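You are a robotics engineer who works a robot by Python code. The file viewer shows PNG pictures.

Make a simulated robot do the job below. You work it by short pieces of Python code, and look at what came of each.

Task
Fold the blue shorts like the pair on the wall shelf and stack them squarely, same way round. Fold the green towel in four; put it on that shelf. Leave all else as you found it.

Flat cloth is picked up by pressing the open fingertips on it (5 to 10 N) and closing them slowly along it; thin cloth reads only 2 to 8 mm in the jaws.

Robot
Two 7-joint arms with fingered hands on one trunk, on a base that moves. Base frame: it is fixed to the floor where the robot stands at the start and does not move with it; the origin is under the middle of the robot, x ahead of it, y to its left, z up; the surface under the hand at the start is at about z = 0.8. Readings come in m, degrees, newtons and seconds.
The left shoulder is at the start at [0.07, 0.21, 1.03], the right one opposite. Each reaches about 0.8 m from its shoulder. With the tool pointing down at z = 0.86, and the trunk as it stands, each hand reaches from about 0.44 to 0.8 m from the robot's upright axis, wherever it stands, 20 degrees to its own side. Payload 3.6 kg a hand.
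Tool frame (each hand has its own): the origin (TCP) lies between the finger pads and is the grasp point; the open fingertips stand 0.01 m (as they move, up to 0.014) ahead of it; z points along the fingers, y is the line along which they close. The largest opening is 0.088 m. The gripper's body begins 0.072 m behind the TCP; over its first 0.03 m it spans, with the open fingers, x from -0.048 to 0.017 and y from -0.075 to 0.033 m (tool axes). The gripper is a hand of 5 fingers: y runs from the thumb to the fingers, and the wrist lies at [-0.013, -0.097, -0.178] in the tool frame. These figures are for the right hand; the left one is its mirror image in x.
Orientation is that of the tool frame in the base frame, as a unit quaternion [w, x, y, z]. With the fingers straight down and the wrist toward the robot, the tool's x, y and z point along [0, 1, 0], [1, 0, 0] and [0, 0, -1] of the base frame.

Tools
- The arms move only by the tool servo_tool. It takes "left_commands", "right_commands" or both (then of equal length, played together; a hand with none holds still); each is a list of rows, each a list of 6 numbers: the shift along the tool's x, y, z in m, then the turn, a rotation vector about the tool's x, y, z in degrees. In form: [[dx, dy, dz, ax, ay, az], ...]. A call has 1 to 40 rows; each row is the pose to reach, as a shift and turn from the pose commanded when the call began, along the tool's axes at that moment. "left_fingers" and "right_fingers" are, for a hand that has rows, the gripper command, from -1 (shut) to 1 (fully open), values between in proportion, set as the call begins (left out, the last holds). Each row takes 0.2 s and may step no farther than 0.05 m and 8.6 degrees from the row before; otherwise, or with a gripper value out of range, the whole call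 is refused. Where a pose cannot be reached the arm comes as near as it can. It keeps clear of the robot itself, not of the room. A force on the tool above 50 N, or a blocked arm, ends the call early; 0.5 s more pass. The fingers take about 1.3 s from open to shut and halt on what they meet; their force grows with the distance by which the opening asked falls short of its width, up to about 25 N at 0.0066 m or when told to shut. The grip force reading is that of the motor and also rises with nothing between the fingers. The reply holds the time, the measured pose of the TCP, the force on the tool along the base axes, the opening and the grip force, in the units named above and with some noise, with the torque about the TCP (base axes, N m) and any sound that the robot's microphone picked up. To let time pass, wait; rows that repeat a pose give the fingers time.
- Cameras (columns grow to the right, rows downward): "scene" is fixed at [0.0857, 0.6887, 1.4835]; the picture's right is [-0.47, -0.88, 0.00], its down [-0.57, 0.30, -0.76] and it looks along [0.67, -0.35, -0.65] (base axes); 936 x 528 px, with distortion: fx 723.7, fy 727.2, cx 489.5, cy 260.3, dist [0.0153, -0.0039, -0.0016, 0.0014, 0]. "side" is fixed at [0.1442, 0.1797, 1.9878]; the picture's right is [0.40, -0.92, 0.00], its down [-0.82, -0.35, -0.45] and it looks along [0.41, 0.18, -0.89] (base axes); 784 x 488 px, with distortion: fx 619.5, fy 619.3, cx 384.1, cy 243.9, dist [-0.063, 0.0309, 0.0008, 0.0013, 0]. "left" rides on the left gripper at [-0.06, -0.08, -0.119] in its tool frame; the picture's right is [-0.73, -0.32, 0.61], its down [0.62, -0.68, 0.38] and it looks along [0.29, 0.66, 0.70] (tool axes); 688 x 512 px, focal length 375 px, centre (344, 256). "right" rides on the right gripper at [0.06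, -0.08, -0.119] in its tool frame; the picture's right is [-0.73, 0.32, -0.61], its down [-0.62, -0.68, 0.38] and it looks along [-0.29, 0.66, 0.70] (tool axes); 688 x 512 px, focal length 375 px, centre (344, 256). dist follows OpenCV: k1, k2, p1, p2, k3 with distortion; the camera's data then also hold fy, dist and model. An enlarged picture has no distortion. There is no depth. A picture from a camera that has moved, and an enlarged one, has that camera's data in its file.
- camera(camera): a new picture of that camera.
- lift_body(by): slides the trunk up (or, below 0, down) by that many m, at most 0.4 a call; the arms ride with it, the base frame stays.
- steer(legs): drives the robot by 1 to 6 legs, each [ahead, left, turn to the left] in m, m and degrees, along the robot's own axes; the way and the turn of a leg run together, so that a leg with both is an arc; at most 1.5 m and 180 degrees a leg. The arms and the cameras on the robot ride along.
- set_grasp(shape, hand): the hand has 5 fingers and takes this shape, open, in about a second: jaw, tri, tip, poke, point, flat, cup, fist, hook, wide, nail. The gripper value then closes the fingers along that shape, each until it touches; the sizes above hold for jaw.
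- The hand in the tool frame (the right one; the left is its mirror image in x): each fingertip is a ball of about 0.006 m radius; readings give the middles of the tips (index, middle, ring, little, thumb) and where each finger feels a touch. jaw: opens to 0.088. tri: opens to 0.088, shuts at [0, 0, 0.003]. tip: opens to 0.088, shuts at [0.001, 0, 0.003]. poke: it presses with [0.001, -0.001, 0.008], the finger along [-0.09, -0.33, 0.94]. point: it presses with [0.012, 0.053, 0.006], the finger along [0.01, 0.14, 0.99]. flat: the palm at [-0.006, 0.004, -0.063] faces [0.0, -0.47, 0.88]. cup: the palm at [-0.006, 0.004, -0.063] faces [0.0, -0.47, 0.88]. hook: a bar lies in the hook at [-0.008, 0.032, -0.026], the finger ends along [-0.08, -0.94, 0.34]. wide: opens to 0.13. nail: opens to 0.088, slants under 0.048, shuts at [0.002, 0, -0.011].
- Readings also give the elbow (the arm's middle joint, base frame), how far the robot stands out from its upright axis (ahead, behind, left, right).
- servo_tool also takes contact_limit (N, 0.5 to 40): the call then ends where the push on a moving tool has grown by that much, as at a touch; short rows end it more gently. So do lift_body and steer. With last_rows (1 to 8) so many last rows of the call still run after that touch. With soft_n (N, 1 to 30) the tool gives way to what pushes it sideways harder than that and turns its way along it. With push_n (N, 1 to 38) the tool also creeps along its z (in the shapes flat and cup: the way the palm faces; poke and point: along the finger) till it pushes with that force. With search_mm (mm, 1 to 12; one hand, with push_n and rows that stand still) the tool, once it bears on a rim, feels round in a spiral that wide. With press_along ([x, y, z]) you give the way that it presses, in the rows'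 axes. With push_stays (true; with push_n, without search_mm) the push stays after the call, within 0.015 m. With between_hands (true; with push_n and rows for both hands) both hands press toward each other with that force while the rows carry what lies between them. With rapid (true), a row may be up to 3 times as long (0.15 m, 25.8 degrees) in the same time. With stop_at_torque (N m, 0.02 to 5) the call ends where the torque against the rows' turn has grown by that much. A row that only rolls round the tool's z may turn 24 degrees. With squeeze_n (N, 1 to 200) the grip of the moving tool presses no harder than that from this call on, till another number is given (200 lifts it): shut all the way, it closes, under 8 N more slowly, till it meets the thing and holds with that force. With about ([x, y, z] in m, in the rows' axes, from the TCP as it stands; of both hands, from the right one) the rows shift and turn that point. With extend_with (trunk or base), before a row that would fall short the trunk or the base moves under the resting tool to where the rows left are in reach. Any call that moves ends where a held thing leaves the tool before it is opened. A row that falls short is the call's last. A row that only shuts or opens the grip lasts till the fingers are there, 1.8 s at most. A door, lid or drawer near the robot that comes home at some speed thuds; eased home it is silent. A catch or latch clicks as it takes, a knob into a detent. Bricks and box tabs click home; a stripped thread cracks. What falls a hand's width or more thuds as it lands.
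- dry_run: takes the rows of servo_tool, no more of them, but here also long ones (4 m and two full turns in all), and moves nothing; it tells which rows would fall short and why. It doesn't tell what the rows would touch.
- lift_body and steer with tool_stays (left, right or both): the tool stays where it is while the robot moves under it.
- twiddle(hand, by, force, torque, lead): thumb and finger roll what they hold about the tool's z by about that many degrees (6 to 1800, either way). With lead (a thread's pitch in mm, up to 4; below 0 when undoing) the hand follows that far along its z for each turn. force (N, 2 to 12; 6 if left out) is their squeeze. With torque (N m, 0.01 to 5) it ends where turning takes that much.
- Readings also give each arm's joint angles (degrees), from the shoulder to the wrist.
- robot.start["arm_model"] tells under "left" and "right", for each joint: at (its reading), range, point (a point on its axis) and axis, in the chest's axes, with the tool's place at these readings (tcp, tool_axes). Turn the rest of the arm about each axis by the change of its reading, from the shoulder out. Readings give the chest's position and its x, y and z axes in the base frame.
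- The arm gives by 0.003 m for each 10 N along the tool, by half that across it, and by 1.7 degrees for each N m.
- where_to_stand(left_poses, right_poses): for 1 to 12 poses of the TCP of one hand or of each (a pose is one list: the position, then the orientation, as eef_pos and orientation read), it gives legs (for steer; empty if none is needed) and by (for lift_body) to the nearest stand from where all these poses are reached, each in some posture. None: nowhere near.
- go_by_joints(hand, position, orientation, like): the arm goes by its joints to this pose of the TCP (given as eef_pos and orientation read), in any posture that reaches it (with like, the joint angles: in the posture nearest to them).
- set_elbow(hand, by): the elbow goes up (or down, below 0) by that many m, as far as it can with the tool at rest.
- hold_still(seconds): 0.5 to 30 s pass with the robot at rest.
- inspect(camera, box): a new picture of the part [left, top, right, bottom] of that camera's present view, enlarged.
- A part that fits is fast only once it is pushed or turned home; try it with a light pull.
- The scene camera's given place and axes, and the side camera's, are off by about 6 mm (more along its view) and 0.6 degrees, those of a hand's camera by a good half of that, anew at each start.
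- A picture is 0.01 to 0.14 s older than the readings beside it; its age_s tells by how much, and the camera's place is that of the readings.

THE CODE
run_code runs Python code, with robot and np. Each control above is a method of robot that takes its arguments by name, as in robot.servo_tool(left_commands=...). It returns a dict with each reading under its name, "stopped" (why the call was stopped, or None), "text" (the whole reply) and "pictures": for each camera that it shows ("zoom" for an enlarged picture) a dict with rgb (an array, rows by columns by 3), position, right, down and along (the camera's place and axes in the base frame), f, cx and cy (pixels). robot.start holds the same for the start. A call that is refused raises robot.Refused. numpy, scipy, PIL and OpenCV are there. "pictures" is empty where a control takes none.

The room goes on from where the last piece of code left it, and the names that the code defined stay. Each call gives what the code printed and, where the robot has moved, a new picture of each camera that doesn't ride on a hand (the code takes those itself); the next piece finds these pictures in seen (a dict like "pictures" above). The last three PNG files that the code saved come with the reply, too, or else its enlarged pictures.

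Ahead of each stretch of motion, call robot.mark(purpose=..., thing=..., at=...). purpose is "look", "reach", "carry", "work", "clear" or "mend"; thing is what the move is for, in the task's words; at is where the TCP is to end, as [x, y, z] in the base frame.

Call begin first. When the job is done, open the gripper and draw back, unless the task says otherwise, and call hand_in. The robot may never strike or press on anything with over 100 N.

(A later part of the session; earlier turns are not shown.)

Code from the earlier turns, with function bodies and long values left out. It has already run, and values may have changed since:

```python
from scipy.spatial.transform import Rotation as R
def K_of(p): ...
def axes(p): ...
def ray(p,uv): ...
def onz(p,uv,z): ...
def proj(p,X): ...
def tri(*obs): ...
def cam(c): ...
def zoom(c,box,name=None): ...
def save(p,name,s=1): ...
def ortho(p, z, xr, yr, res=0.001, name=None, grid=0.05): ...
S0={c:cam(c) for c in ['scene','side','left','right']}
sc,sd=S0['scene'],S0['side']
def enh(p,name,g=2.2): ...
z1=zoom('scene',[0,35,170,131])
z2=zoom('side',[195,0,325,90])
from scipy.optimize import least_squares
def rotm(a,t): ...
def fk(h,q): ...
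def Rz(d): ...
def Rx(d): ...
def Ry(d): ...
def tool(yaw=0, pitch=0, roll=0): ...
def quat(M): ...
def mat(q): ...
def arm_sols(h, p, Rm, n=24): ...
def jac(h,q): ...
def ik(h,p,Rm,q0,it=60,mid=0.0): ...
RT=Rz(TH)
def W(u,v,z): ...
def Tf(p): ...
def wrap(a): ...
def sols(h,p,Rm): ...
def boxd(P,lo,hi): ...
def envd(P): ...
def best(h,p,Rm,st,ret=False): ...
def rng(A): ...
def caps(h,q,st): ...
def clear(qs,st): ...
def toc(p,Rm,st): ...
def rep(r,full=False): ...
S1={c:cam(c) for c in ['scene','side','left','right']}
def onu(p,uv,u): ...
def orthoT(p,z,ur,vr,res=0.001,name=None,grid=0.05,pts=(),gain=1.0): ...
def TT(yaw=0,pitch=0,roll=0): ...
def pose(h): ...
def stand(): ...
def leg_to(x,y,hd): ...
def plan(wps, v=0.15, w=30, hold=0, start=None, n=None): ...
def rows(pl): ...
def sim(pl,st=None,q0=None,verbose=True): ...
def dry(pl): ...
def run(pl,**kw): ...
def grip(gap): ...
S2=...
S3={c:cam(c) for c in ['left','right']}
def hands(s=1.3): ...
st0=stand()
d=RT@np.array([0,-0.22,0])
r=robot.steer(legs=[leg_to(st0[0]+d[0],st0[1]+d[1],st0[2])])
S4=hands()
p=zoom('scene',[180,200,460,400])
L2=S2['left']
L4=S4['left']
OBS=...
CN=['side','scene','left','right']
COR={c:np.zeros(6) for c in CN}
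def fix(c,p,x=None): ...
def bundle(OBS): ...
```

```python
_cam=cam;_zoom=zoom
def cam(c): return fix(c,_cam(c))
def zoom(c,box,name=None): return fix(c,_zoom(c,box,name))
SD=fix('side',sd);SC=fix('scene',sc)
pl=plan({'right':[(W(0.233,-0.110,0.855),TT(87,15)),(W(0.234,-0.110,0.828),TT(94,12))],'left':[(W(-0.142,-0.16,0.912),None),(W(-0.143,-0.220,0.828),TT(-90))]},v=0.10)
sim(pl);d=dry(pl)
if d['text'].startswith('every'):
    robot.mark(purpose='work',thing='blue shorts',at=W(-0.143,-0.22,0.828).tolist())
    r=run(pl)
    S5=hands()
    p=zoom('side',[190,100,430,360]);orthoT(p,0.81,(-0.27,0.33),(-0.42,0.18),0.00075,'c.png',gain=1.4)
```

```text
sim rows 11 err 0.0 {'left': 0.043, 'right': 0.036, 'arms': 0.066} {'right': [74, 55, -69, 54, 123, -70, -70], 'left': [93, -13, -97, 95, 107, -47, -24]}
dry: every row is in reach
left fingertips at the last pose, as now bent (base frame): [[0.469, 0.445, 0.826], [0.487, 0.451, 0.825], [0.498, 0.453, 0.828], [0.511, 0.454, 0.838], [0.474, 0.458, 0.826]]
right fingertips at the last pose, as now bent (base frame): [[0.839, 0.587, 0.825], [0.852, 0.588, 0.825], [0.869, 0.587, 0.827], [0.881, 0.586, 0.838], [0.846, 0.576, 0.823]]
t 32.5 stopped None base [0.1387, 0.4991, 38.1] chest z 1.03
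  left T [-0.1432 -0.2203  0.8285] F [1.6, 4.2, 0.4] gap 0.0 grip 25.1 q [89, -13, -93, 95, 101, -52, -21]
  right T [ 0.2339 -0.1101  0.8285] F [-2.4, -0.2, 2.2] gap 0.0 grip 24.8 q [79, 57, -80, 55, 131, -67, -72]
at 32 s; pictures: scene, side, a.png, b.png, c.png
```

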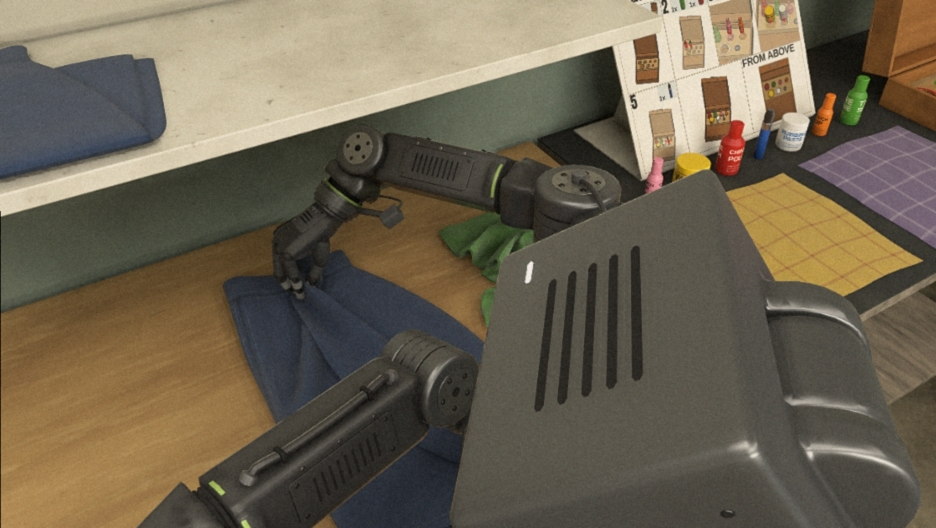

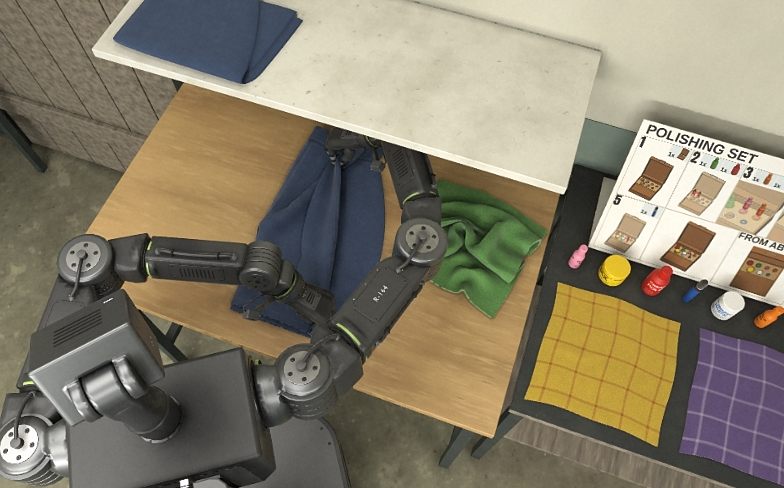

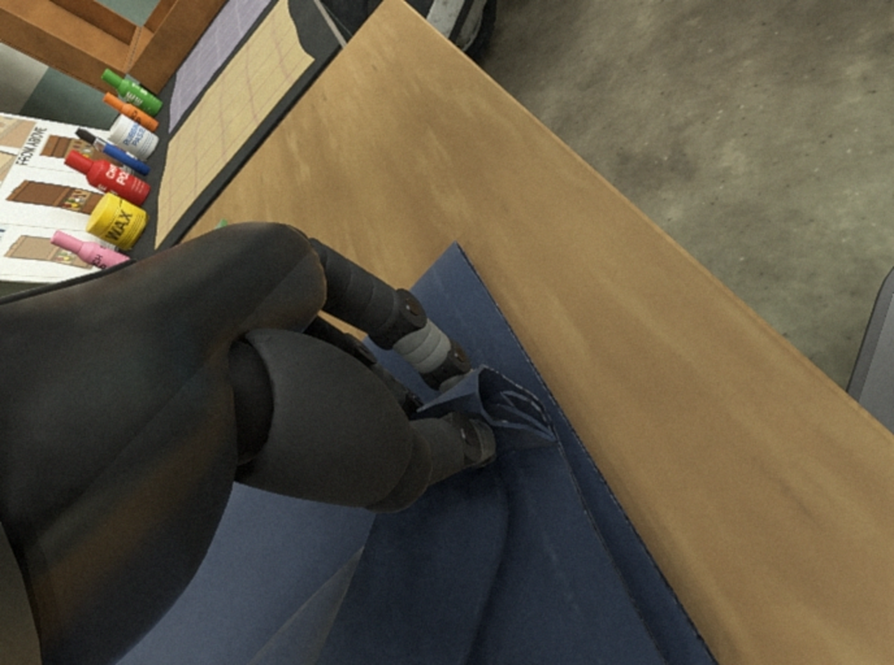

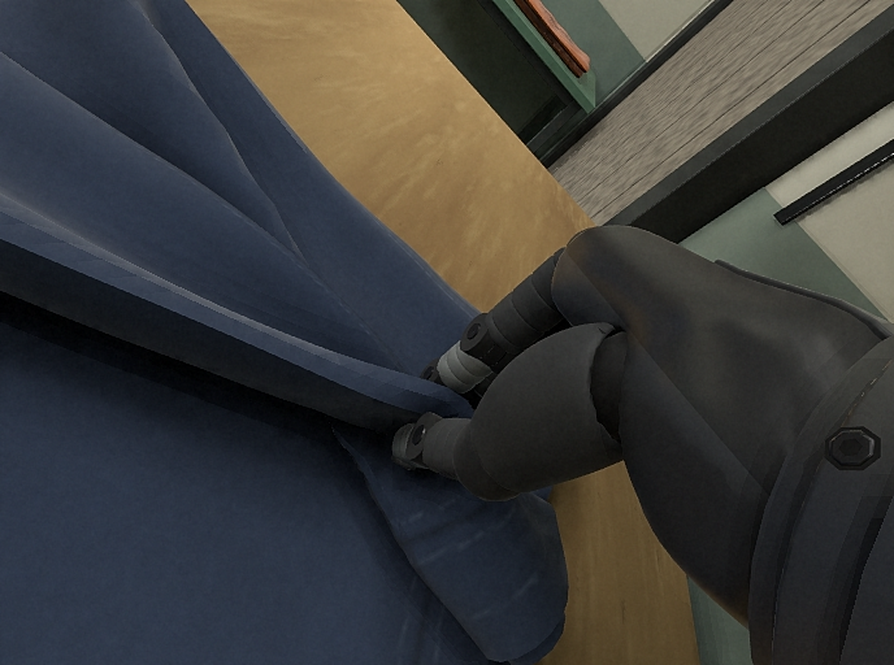

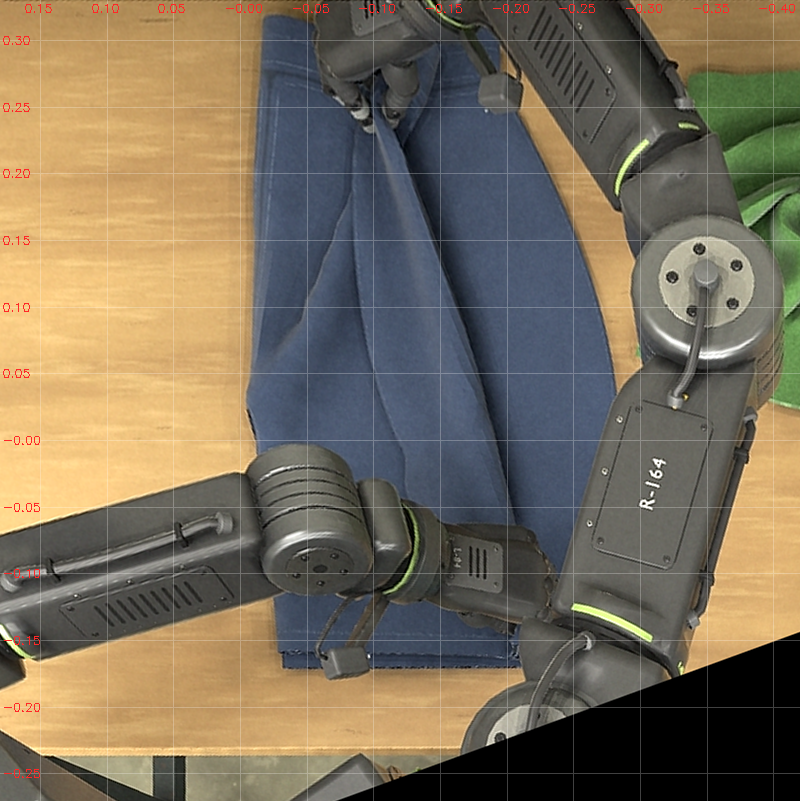

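```python
pl=plan({'right':[(W(0.234,-0.140,0.8295),TT(92,4))],'left':[(W(-0.143,-0.250,0.8285),TT(-90,4))]},n=5)
sim(pl);d=dry(pl)
if d['text'].startswith('every'):
    robot.mark(purpose='work',thing='blue shorts',at=W(-0.143,-0.25,0.828).tolist())
    r=run(pl,left_fingers=grip(0.055),right_fingers=grip(0.055))
    S5=hands()
    p=zoom('side',[190,100,430,360]);orthoT(p,0.81,(-0.27,0.33),(-0.42,0.18),0.00075,'c.png',gain=1.4)
```

```text
sim rows 5 err 0.0 {'left': 0.043, 'right': 0.04, 'arms': 0.061} {'right': [81, 58, -80, 57, 121, -69, -65], 'left': [85, -15, -92, 93, 99, -51, -22]}
dry: every row is in reach
left fingertips at the last pose, as now bent (base frame): [[0.471, 0.415, 0.826], [0.488, 0.421, 0.825], [0.5, 0.424, 0.828], [0.513, 0.425, 0.838], [0.475, 0.428, 0.826]]
right fingertips at the last pose, as now bent (base frame): [[0.842, 0.557, 0.825], [0.854, 0.557, 0.825], [0.87, 0.556, 0.828], [0.882, 0.556, 0.839], [0.847, 0.545, 0.825]]
t 34.0 stopped None base [0.1387, 0.4991, 38.1] chest z 1.0298
  left T [-0.143  -0.2495  0.8278] F [-0.1, 3.6, 0.2] gap 0.0554 grip 0.0 q [86, -16, -93, 93, 100, -49, -21]
  right T [ 0.2339 -0.1401  0.8291] F [-0.8, 0.6, 0.0] gap 0.0549 grip 0.0 q [83, 60, -83, 60, 123, -68, -65]
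at 34 s; pictures: scene, side, a.png, b.png, c.png
```

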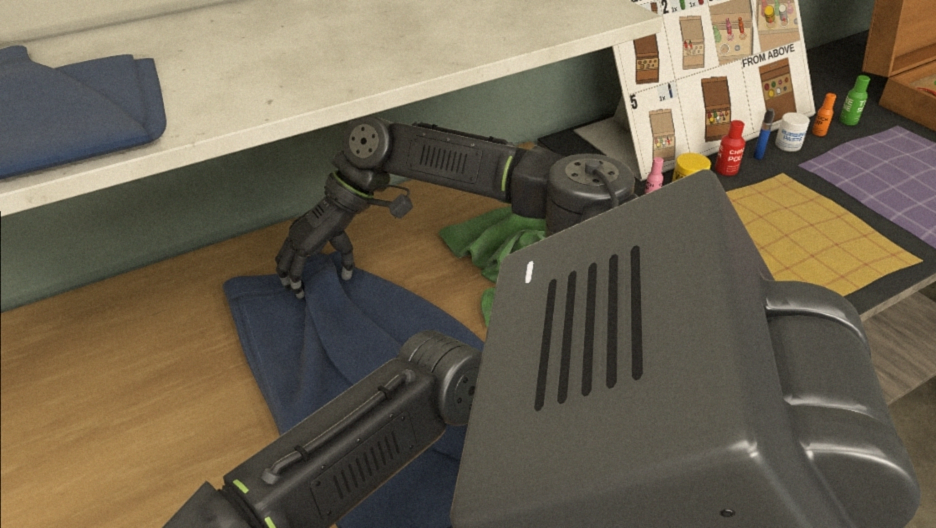

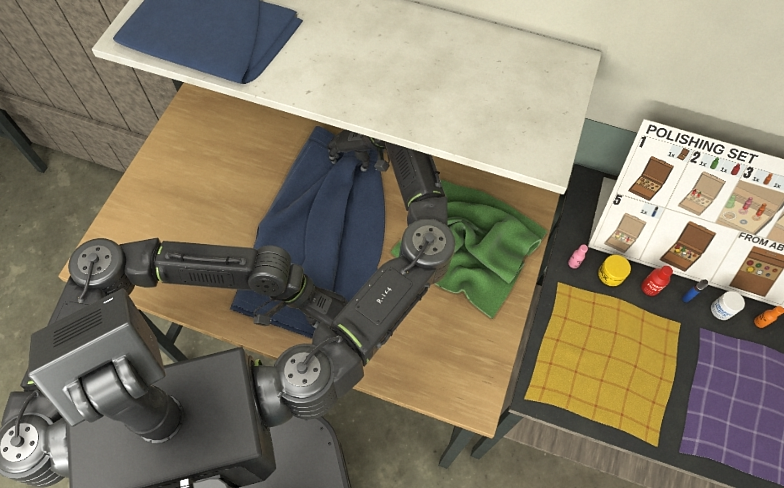

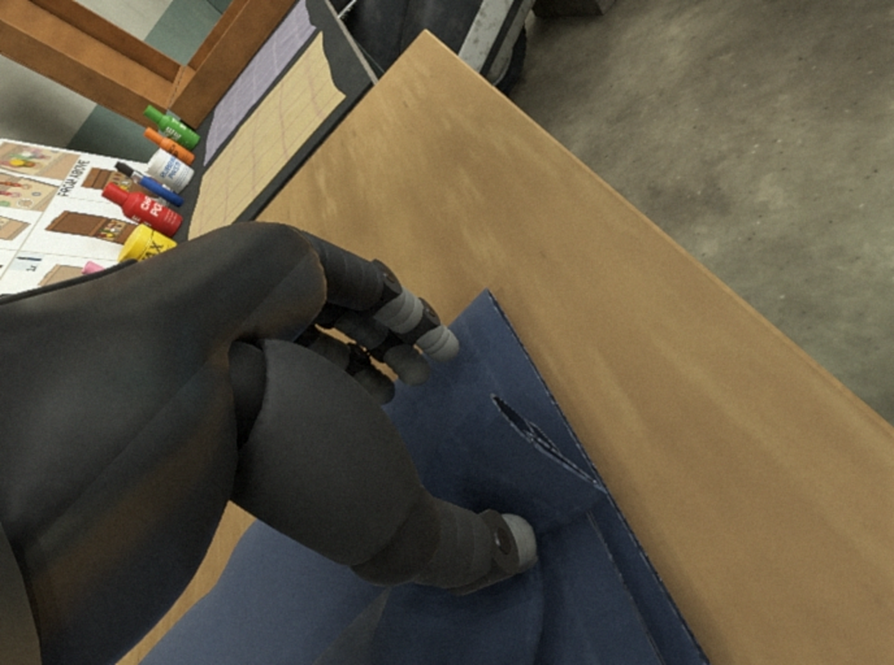

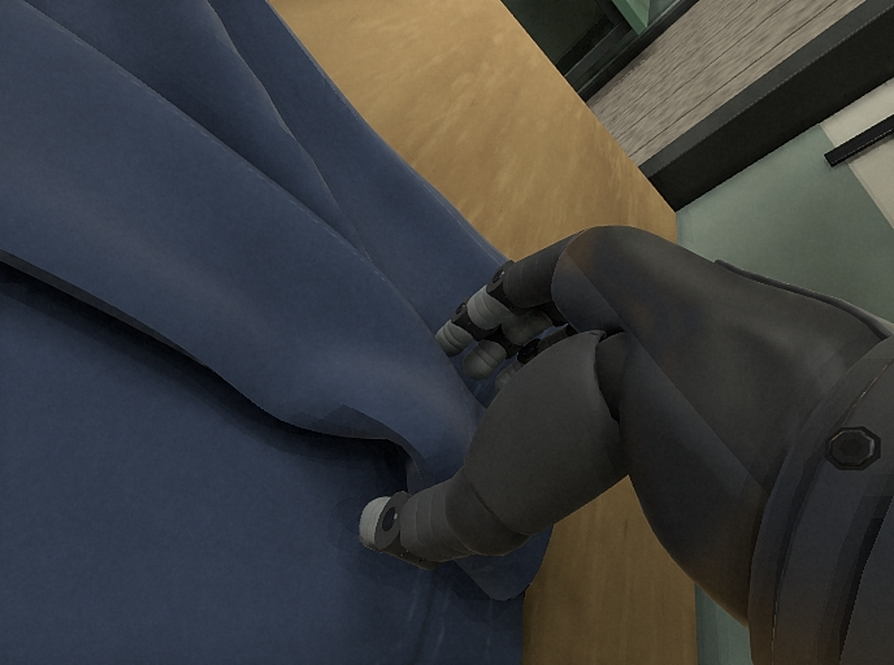

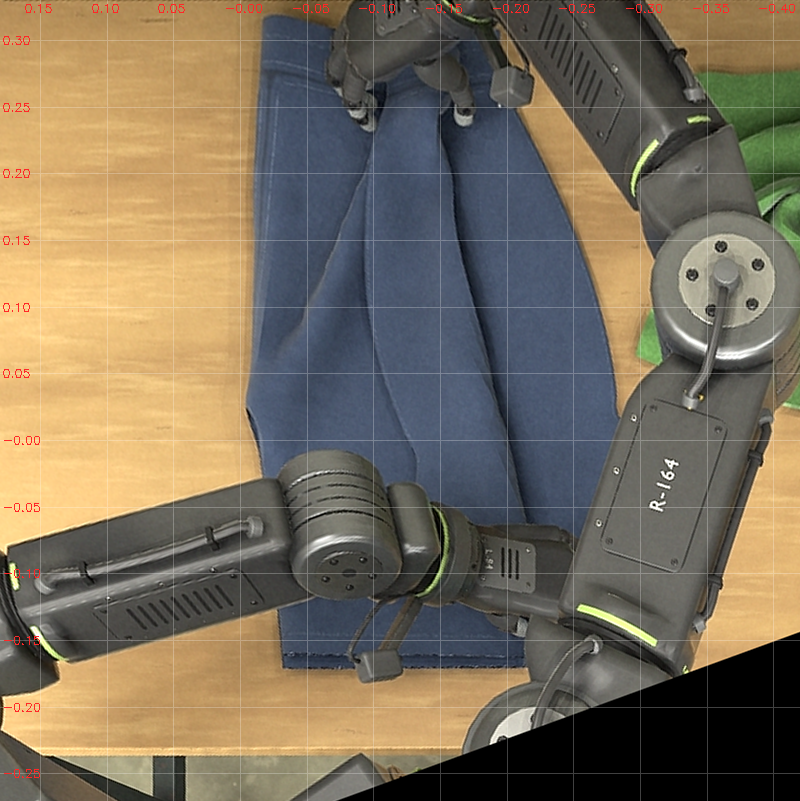

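```python
pl=plan({'right':[(W(0.234,-0.165,0.8255),TT(90,0))],'left':[(W(-0.143,-0.268,0.8275),TT(-90,4))]},n=3)
robot.mark(purpose='work',thing='blue shorts',at=W(-0.143,-0.35,0.828).tolist())
r=run(pl)
st0=stand();d=RT@np.array([0,-0.04,0])
r=robot.steer(legs=[leg_to(st0[0]+d[0],st0[1]+d[1],st0[2])]);rep(r)
S5=hands()
def top(z=0.81,name='c.png',ur=(-0.27,0.33),vr=(-0.42,0.18),box=[190,100,430,360],res=0.00075,pts=()):
    p=zoom('side',box);orthoT(p,z,ur,vr,res,name,gain=1.4,pts=pts);return p
p=top()
```

```text
t 35.1 stopped None base [0.1387, 0.4991, 38.1] chest z 1.0298
  left T [-0.1422 -0.2683  0.8278] F [-0.5, 3.6, 0.2] gap 0.0554 grip 0.0 q [86, -19, -93, 90, 100, -49, -20]
  right T [ 0.2342 -0.1651  0.8254] F [-0.9, 1.0, 0.5] gap 0.055 grip 0.0 q [84, 62, -84, 61, 120, -69, -63]
t 36.3 stopped None base [0.1427, 0.4624, 38.0] chest z 1.0298
  left T [-0.1429 -0.3099  0.8272] F [-0.9, 3.0, -0.5] gap 0.0554 grip 0.1 q [86, -20, -93, 90, 99, -49, -20]
  right T [ 0.2341 -0.2068  0.8255] F [-0.9, 0.6, 0.7] gap 0.055 grip 0.0 q [84, 62, -84, 61, 120, -69, -63]
at 37 s; pictures: scene, side, a.png, b.png, c.png
```

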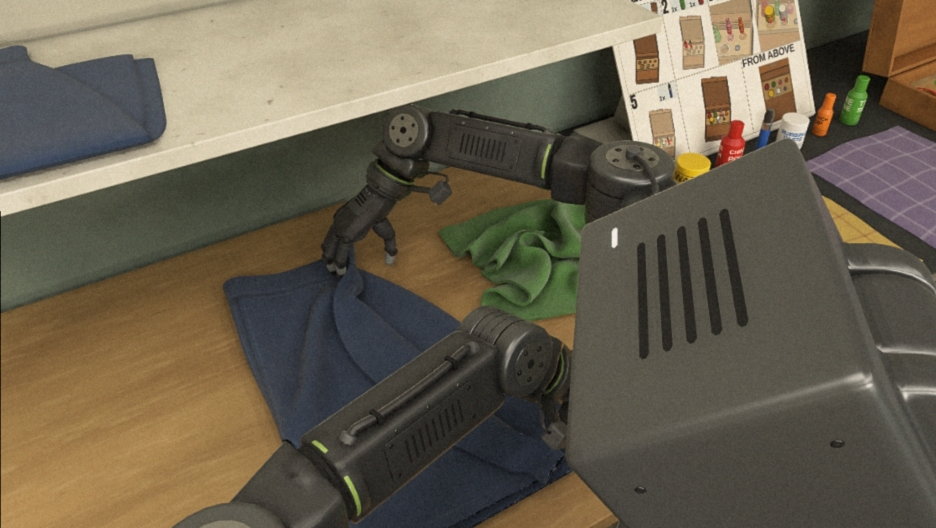

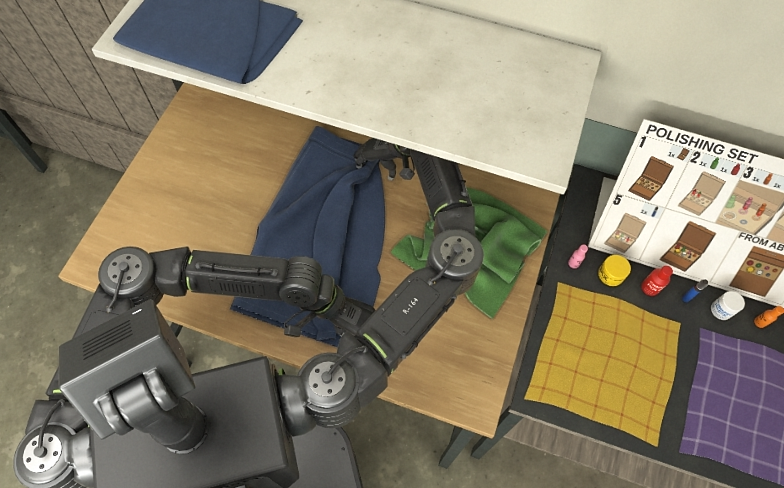

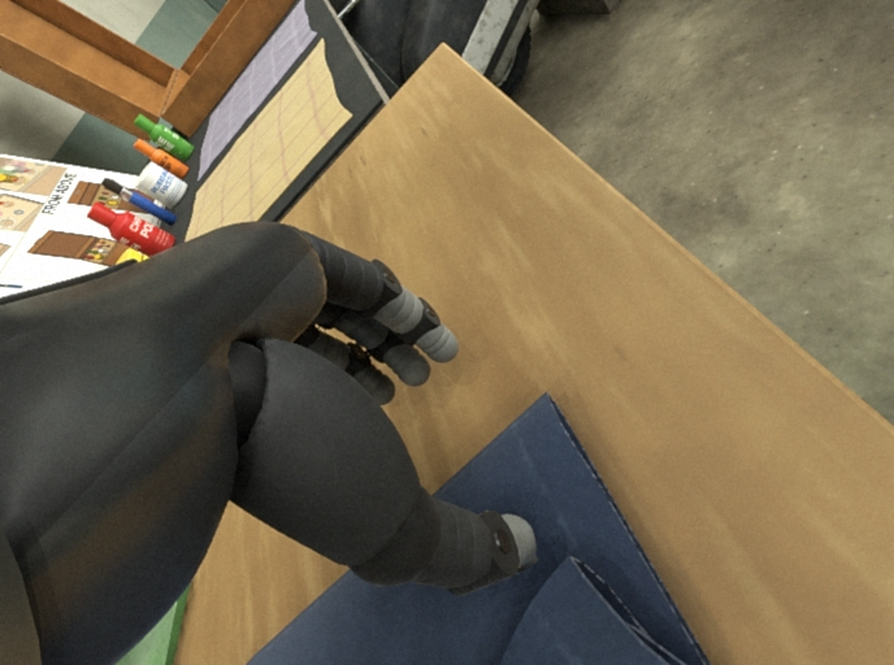

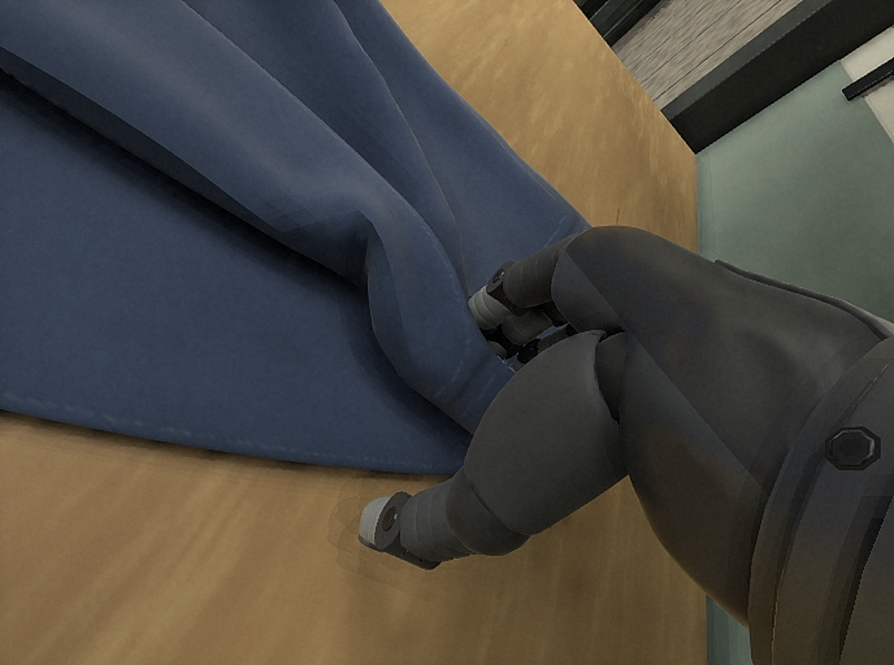

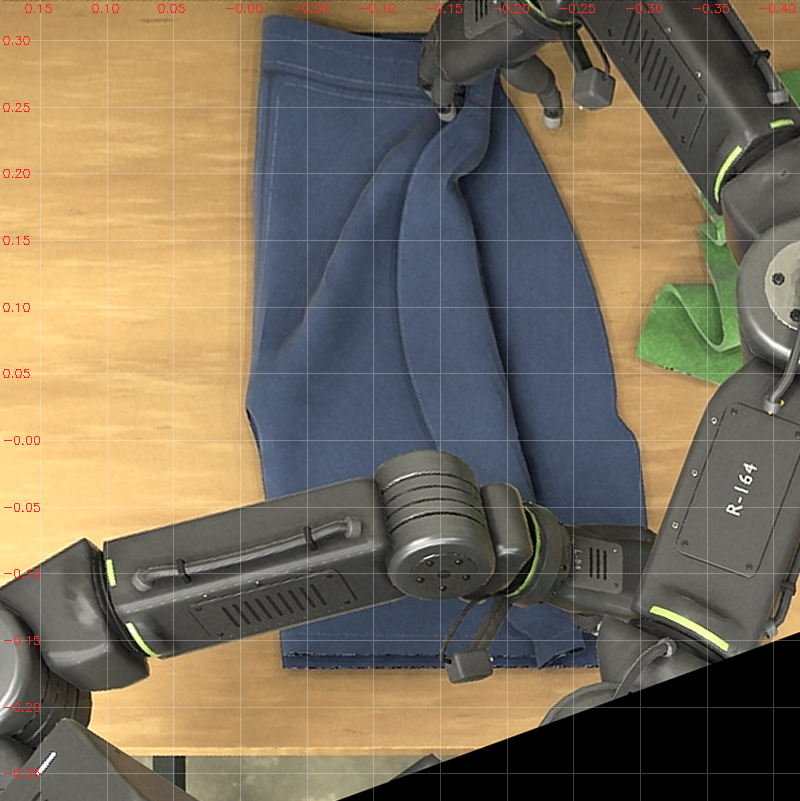

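```python
def tcp_for(tipT,Rm,off):  # TCP that puts tool-frame point off at tipT (table frame)
    return W(*tipT)-Rm@np.array(off)
idx=[0.005,0.039,0.004]
wr=[]
for (u,v),yaw,pit in (((0.222,-0.200),80,-2),((0.16,-0.218),66,-5),((0.09,-0.238),55,-6),((0.03,-0.252),48,-6)):
    Rm=TT(yaw,pit);wr.append((tcp_for((u,v,0.8195),Rm,idx),Rm));print(Tf(wr[-1][0]),Tf(wr[-1][0]+Rm@[0,-0.039,0.003]))
wl=[(W(-0.14,-0.29,0.875),TT(-88,4)),(W(-0.13,-0.20,0.91),TT(-75,5)),(W(-0.11,-0.10,0.92),TT(-55,5)),(W(-0.09,-0.01,0.92),TT(-35,5))]
pl=plan({'right':wr,'left':wl},v=0.13)
sim(pl);d=dry(pl)
```

```text
[ 0.2202 -0.2391  0.8249] [ 0.2134 -0.2776  0.8232]
[ 0.1489 -0.2552  0.8269] [ 0.133  -0.2909  0.8273]
[ 0.0721 -0.2723  0.8276] [ 0.0497 -0.3043  0.8286]
[ 0.008  -0.2839  0.8276] [-0.0181 -0.3129  0.8286]
sim rows 15 err 0.0 {'left': 0.055, 'right': 0.037, 'arms': 0.05} {'right': [78, 106, -83, 139, 76, -55, 24], 'left': [99, 28, -89, 115, 85, -52, 22]}
dry: every row is in reach
left fingertips at the last pose, as now bent (base frame): [[0.542, 0.646, 0.92], [0.549, 0.658, 0.92], [0.557, 0.669, 0.923], [0.562, 0.68, 0.933], [0.488, 0.685, 0.914]]
right fingertips at the last pose, as now bent (base frame): [[0.647, 0.428, 0.82], [0.658, 0.42, 0.821], [0.669, 0.41, 0.824], [0.678, 0.404, 0.834], [0.608, 0.372, 0.829]]
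at 37 s; pictures: scene, side
```

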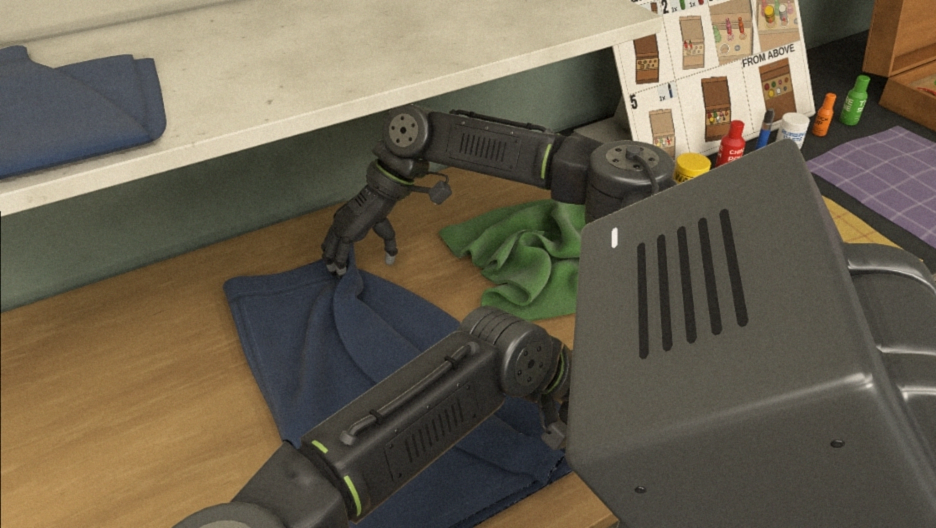

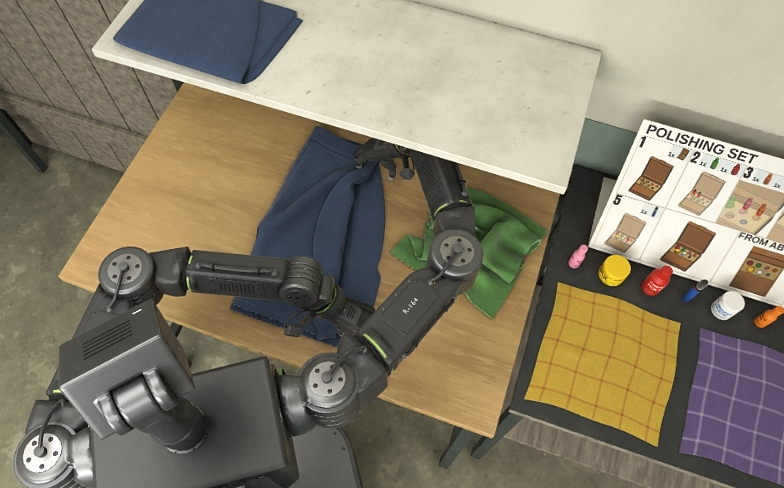

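```python
wr=[]
for (u,v),yaw,pit in (((0.222,-0.196),80,-2),((0.16,-0.212),66,-5),((0.08,-0.233),55,-6)):
    Rm=TT(yaw,pit);wr.append((tcp_for((u,v,0.8195),Rm,idx),Rm))
pl=plan({'right':wr,'left':wl[:3]},v=0.11)
sim(pl)
robot.mark(purpose='work',thing='blue shorts',at=wr[-1][0].tolist())
r=run(pl,right_fingers=grip(0.066))
S5=hands();p=top()
```

```text
sim rows 13 err 0.0 {'left': 0.053, 'right': 0.037, 'arms': 0.049} {'right': [80, 97, -84, 125, 83, -56, 10], 'left': [97, 17, -86, 113, 93, -51, 8]}
t 39.7 stopped None base [0.1427, 0.4624, 38.0] chest z 1.0297
  left T [-0.1102 -0.0981  0.92  ] F [-0.3, 2.3, -0.5] gap 0.0554 grip 0.0 q [101, 17, -89, 113, 95, -47, 8]
  right T [ 0.0621 -0.2656  0.828 ] F [0.6, 0.1, 0.2] gap 0.0645 grip 0.0 q [84, 97, -87, 126, 84, -56, 10]
at 40 s; pictures: scene, side, a.png, b.png, c.png
```

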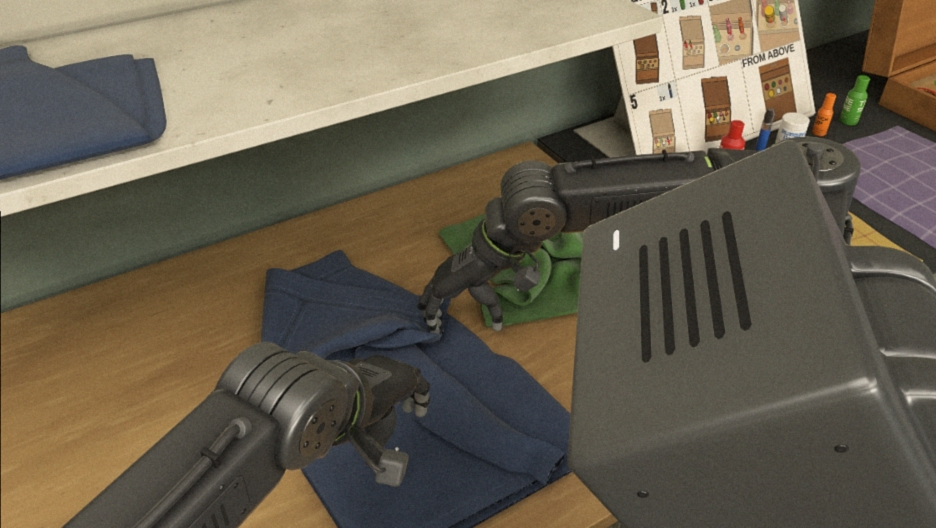

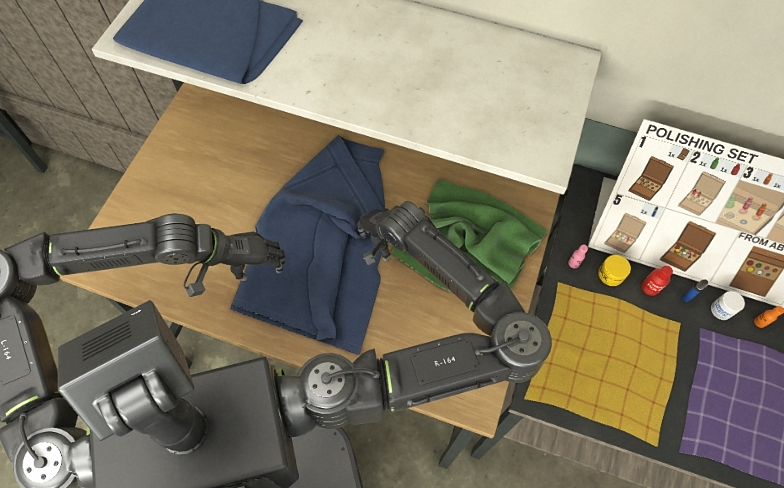

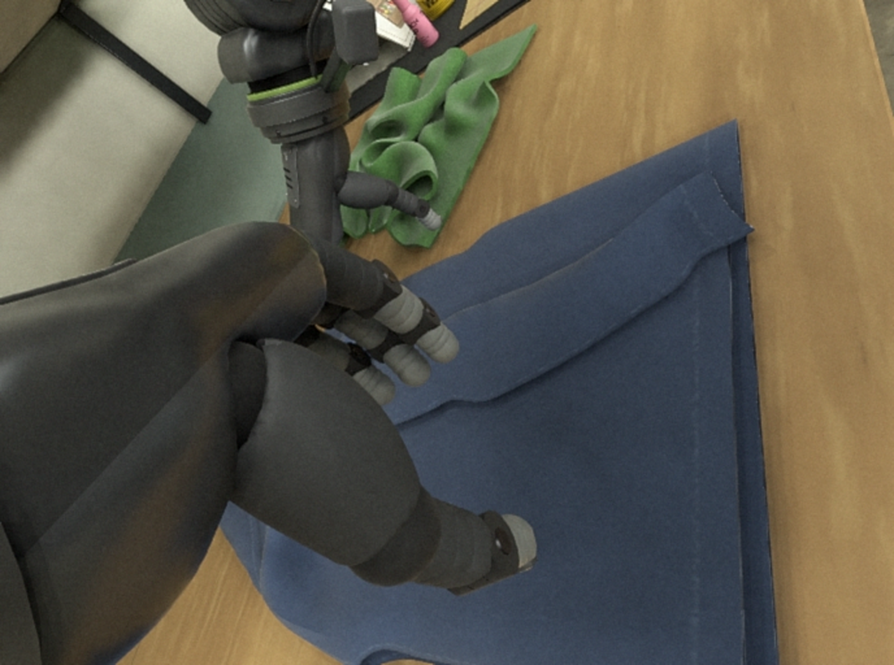

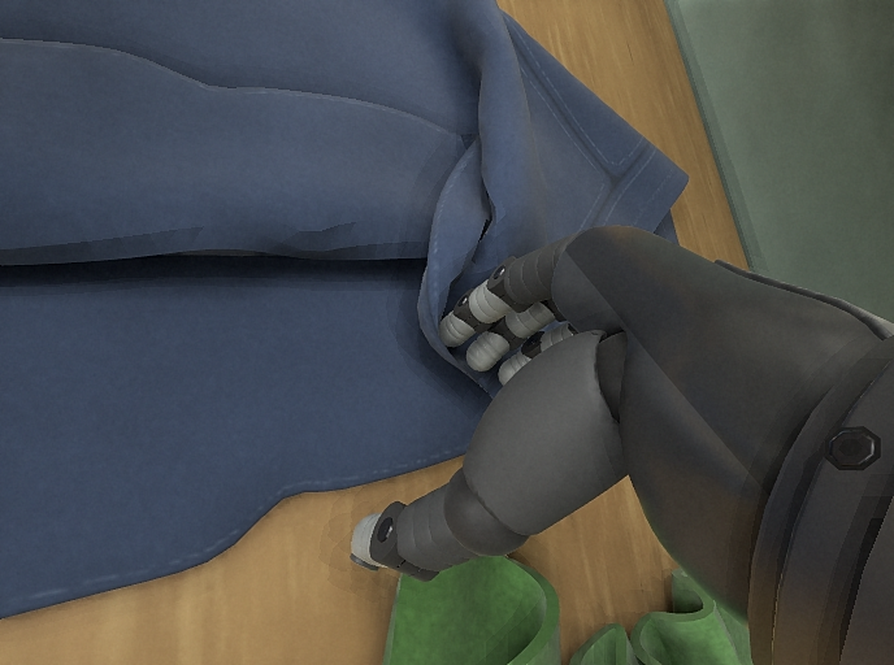

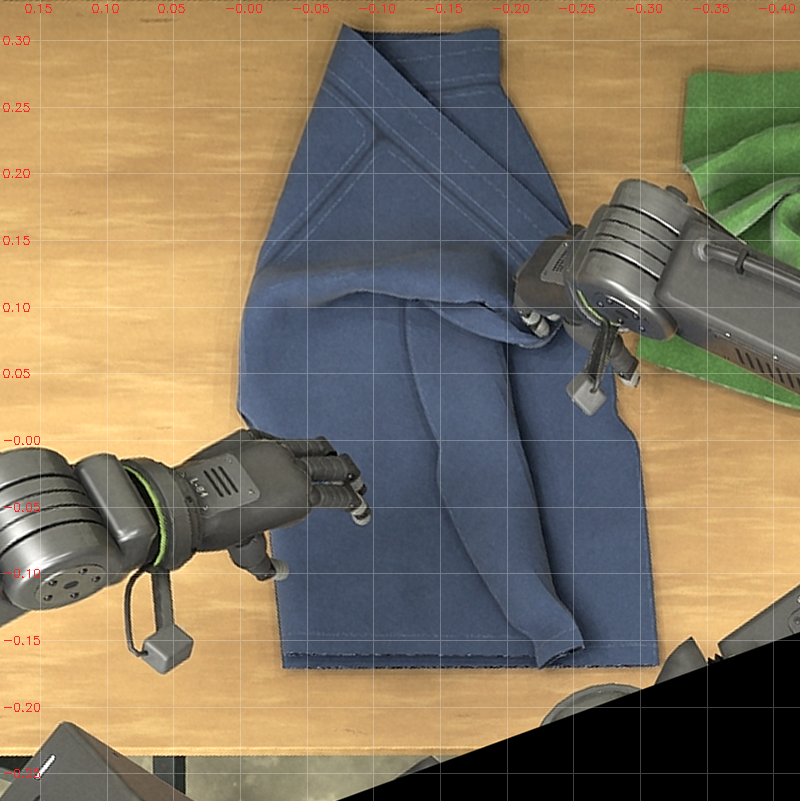

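```python
p=zoom('right',[270,90,480,330]);enh(p,'a.png',1.8)
p=zoom('scene',[250,235,500,400]);enh(p,'b.png',2.0)
p=zoom('side',[270,130,410,270]);enh(p,'c.png',1.7)
```

```text
at 40 s; pictures: a.png, b.png, c.png
```

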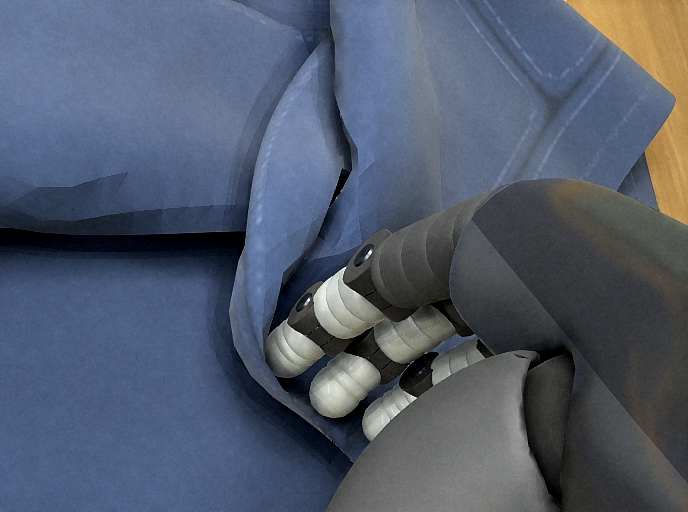

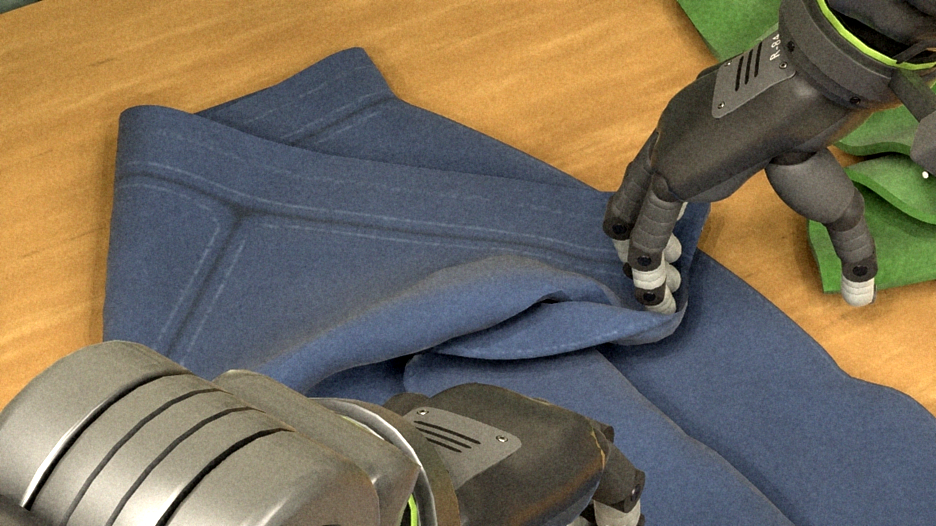

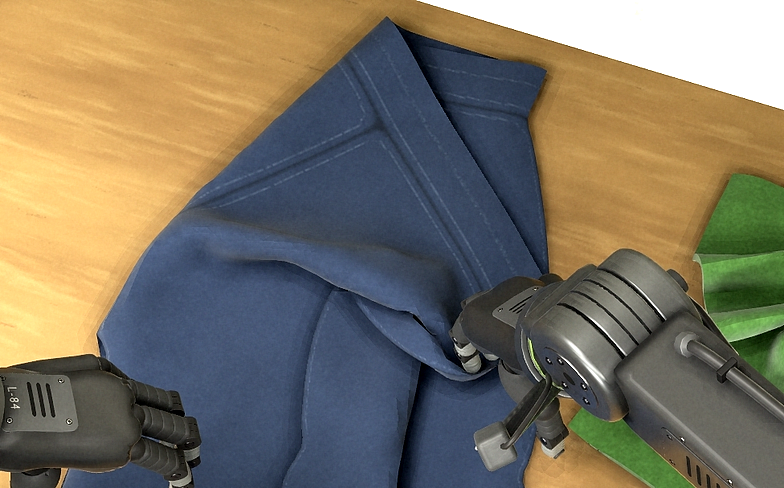

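```python
p0,R0=pose('right')
robot.mark(purpose='mend',thing='blue shorts',at=(p0+R0@[0,0.024,0.004]).tolist())
pl=plan({'right':[(p0+R0@np.array([0.002,0.024,0])+[0,0,-0.004],TT(55,-2))]},n=5,hold=2)
r=run(pl,right_fingers=-1)
p=zoom('right',[270,150,480,390]);enh(p,'a.png',1.8)
p=zoom('scene',[250,235,500,400]);enh(p,'b.png',2.0)
```

```text
t 41.7 stopped None base [0.1427, 0.4624, 38.0] chest z 1.0297
  left T [-0.1104 -0.0982  0.9201] F [-0.9, 1.8, -0.5] gap 0.0554 grip 0.1 q [101, 17, -89, 113, 95, -48, 8]
  right T [ 0.0742 -0.2455  0.8213] F [-0.1, 0.0, 0.5] gap 0.0145 grip 0.1 q [82, 95, -88, 124, 80, -51, 12]
at 42 s; pictures: scene, side, a.png, b.png
```

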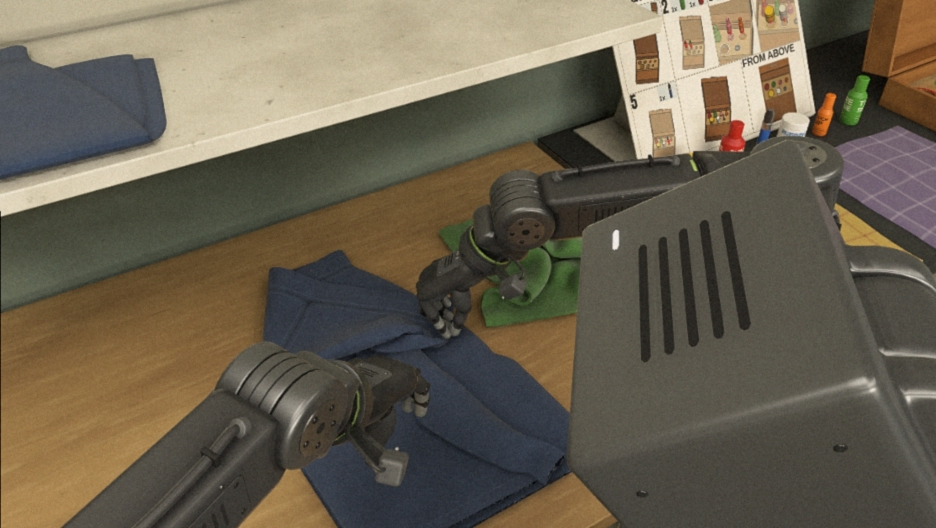

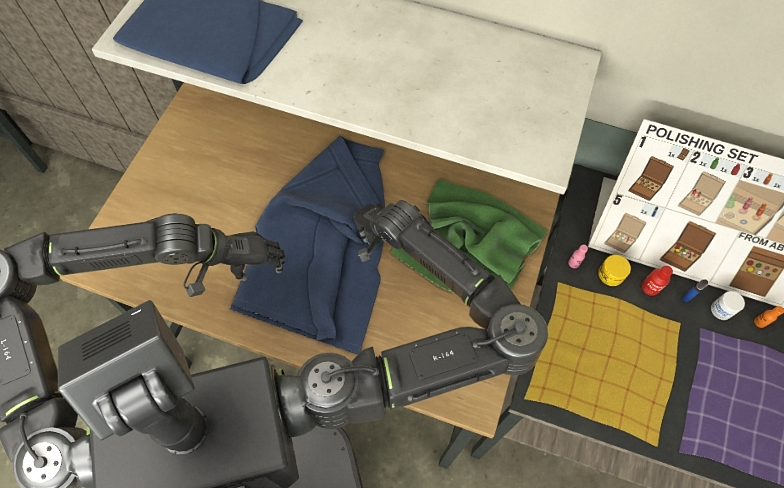

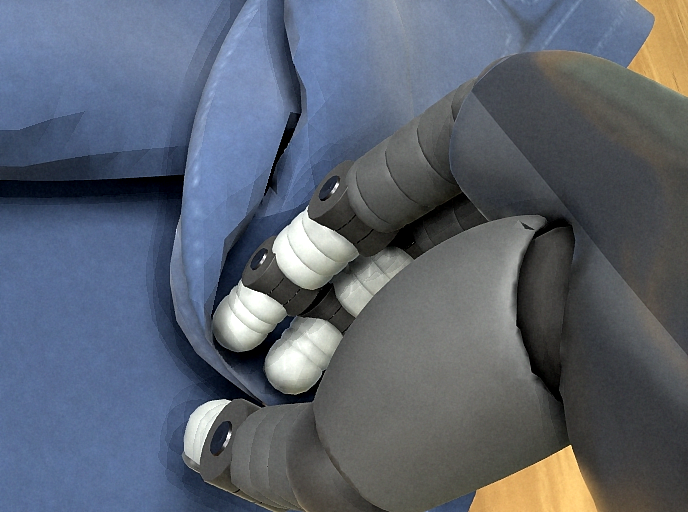

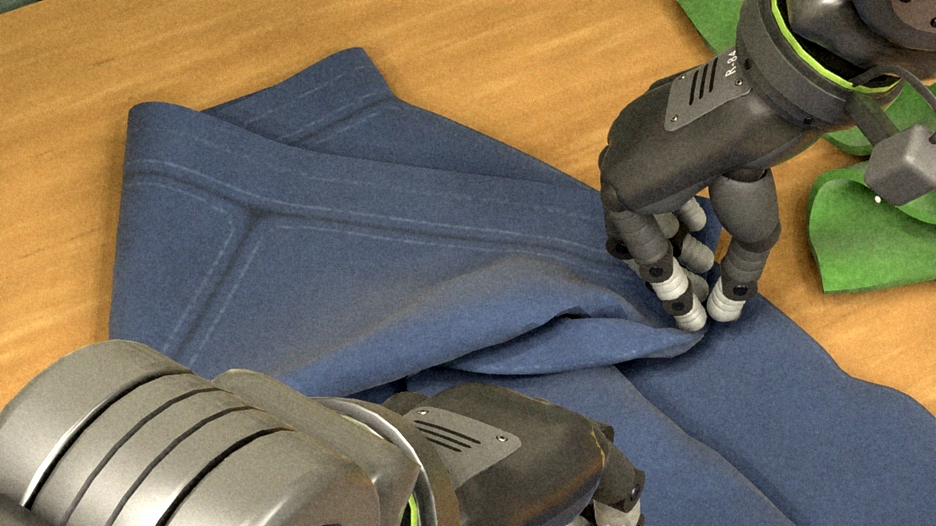

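```python
p=zoom('right',[290,250,440,400]);enh(p,'a.png',1.8)
p=zoom('scene',[380,280,500,360]);enh(p,'b.png',2.0)
p=zoom('left',[180,120,400,300]);enh(p,'c.png',1.6)
```

```text
at 42 s; pictures: a.png, b.png, c.png
```

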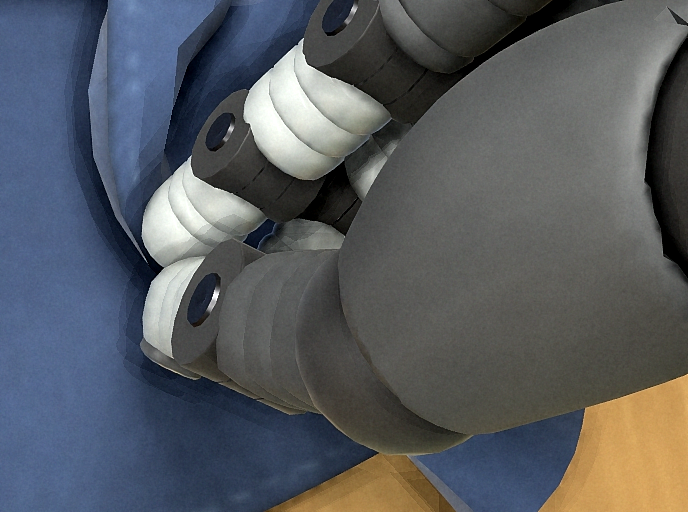

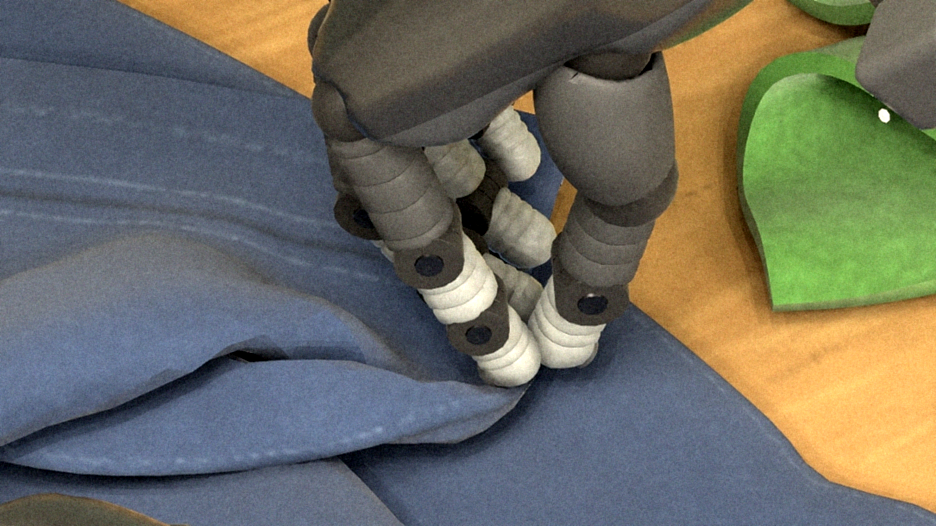

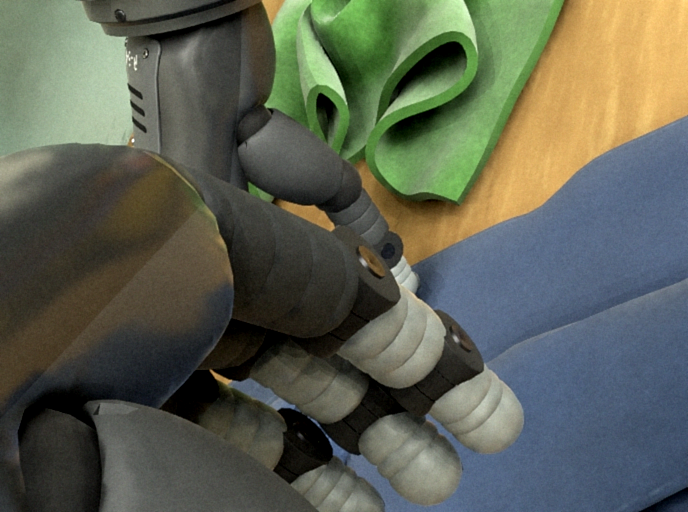

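```python
pr=cam('right');save(pr,'a.png',1.3)
orthoT(pr,0.808,(0.0,0.33),(-0.40,0.02),0.0005,'b.png',gain=1.6,grid=0.02)
ps=zoom('scene',[250,235,500,400]);orthoT(ps,0.808,(0.0,0.33),(-0.40,0.02),0.0005,'c.png',gain=1.8,grid=0.02)
```

```text
at 42 s; pictures: a.png, b.png, c.png
```

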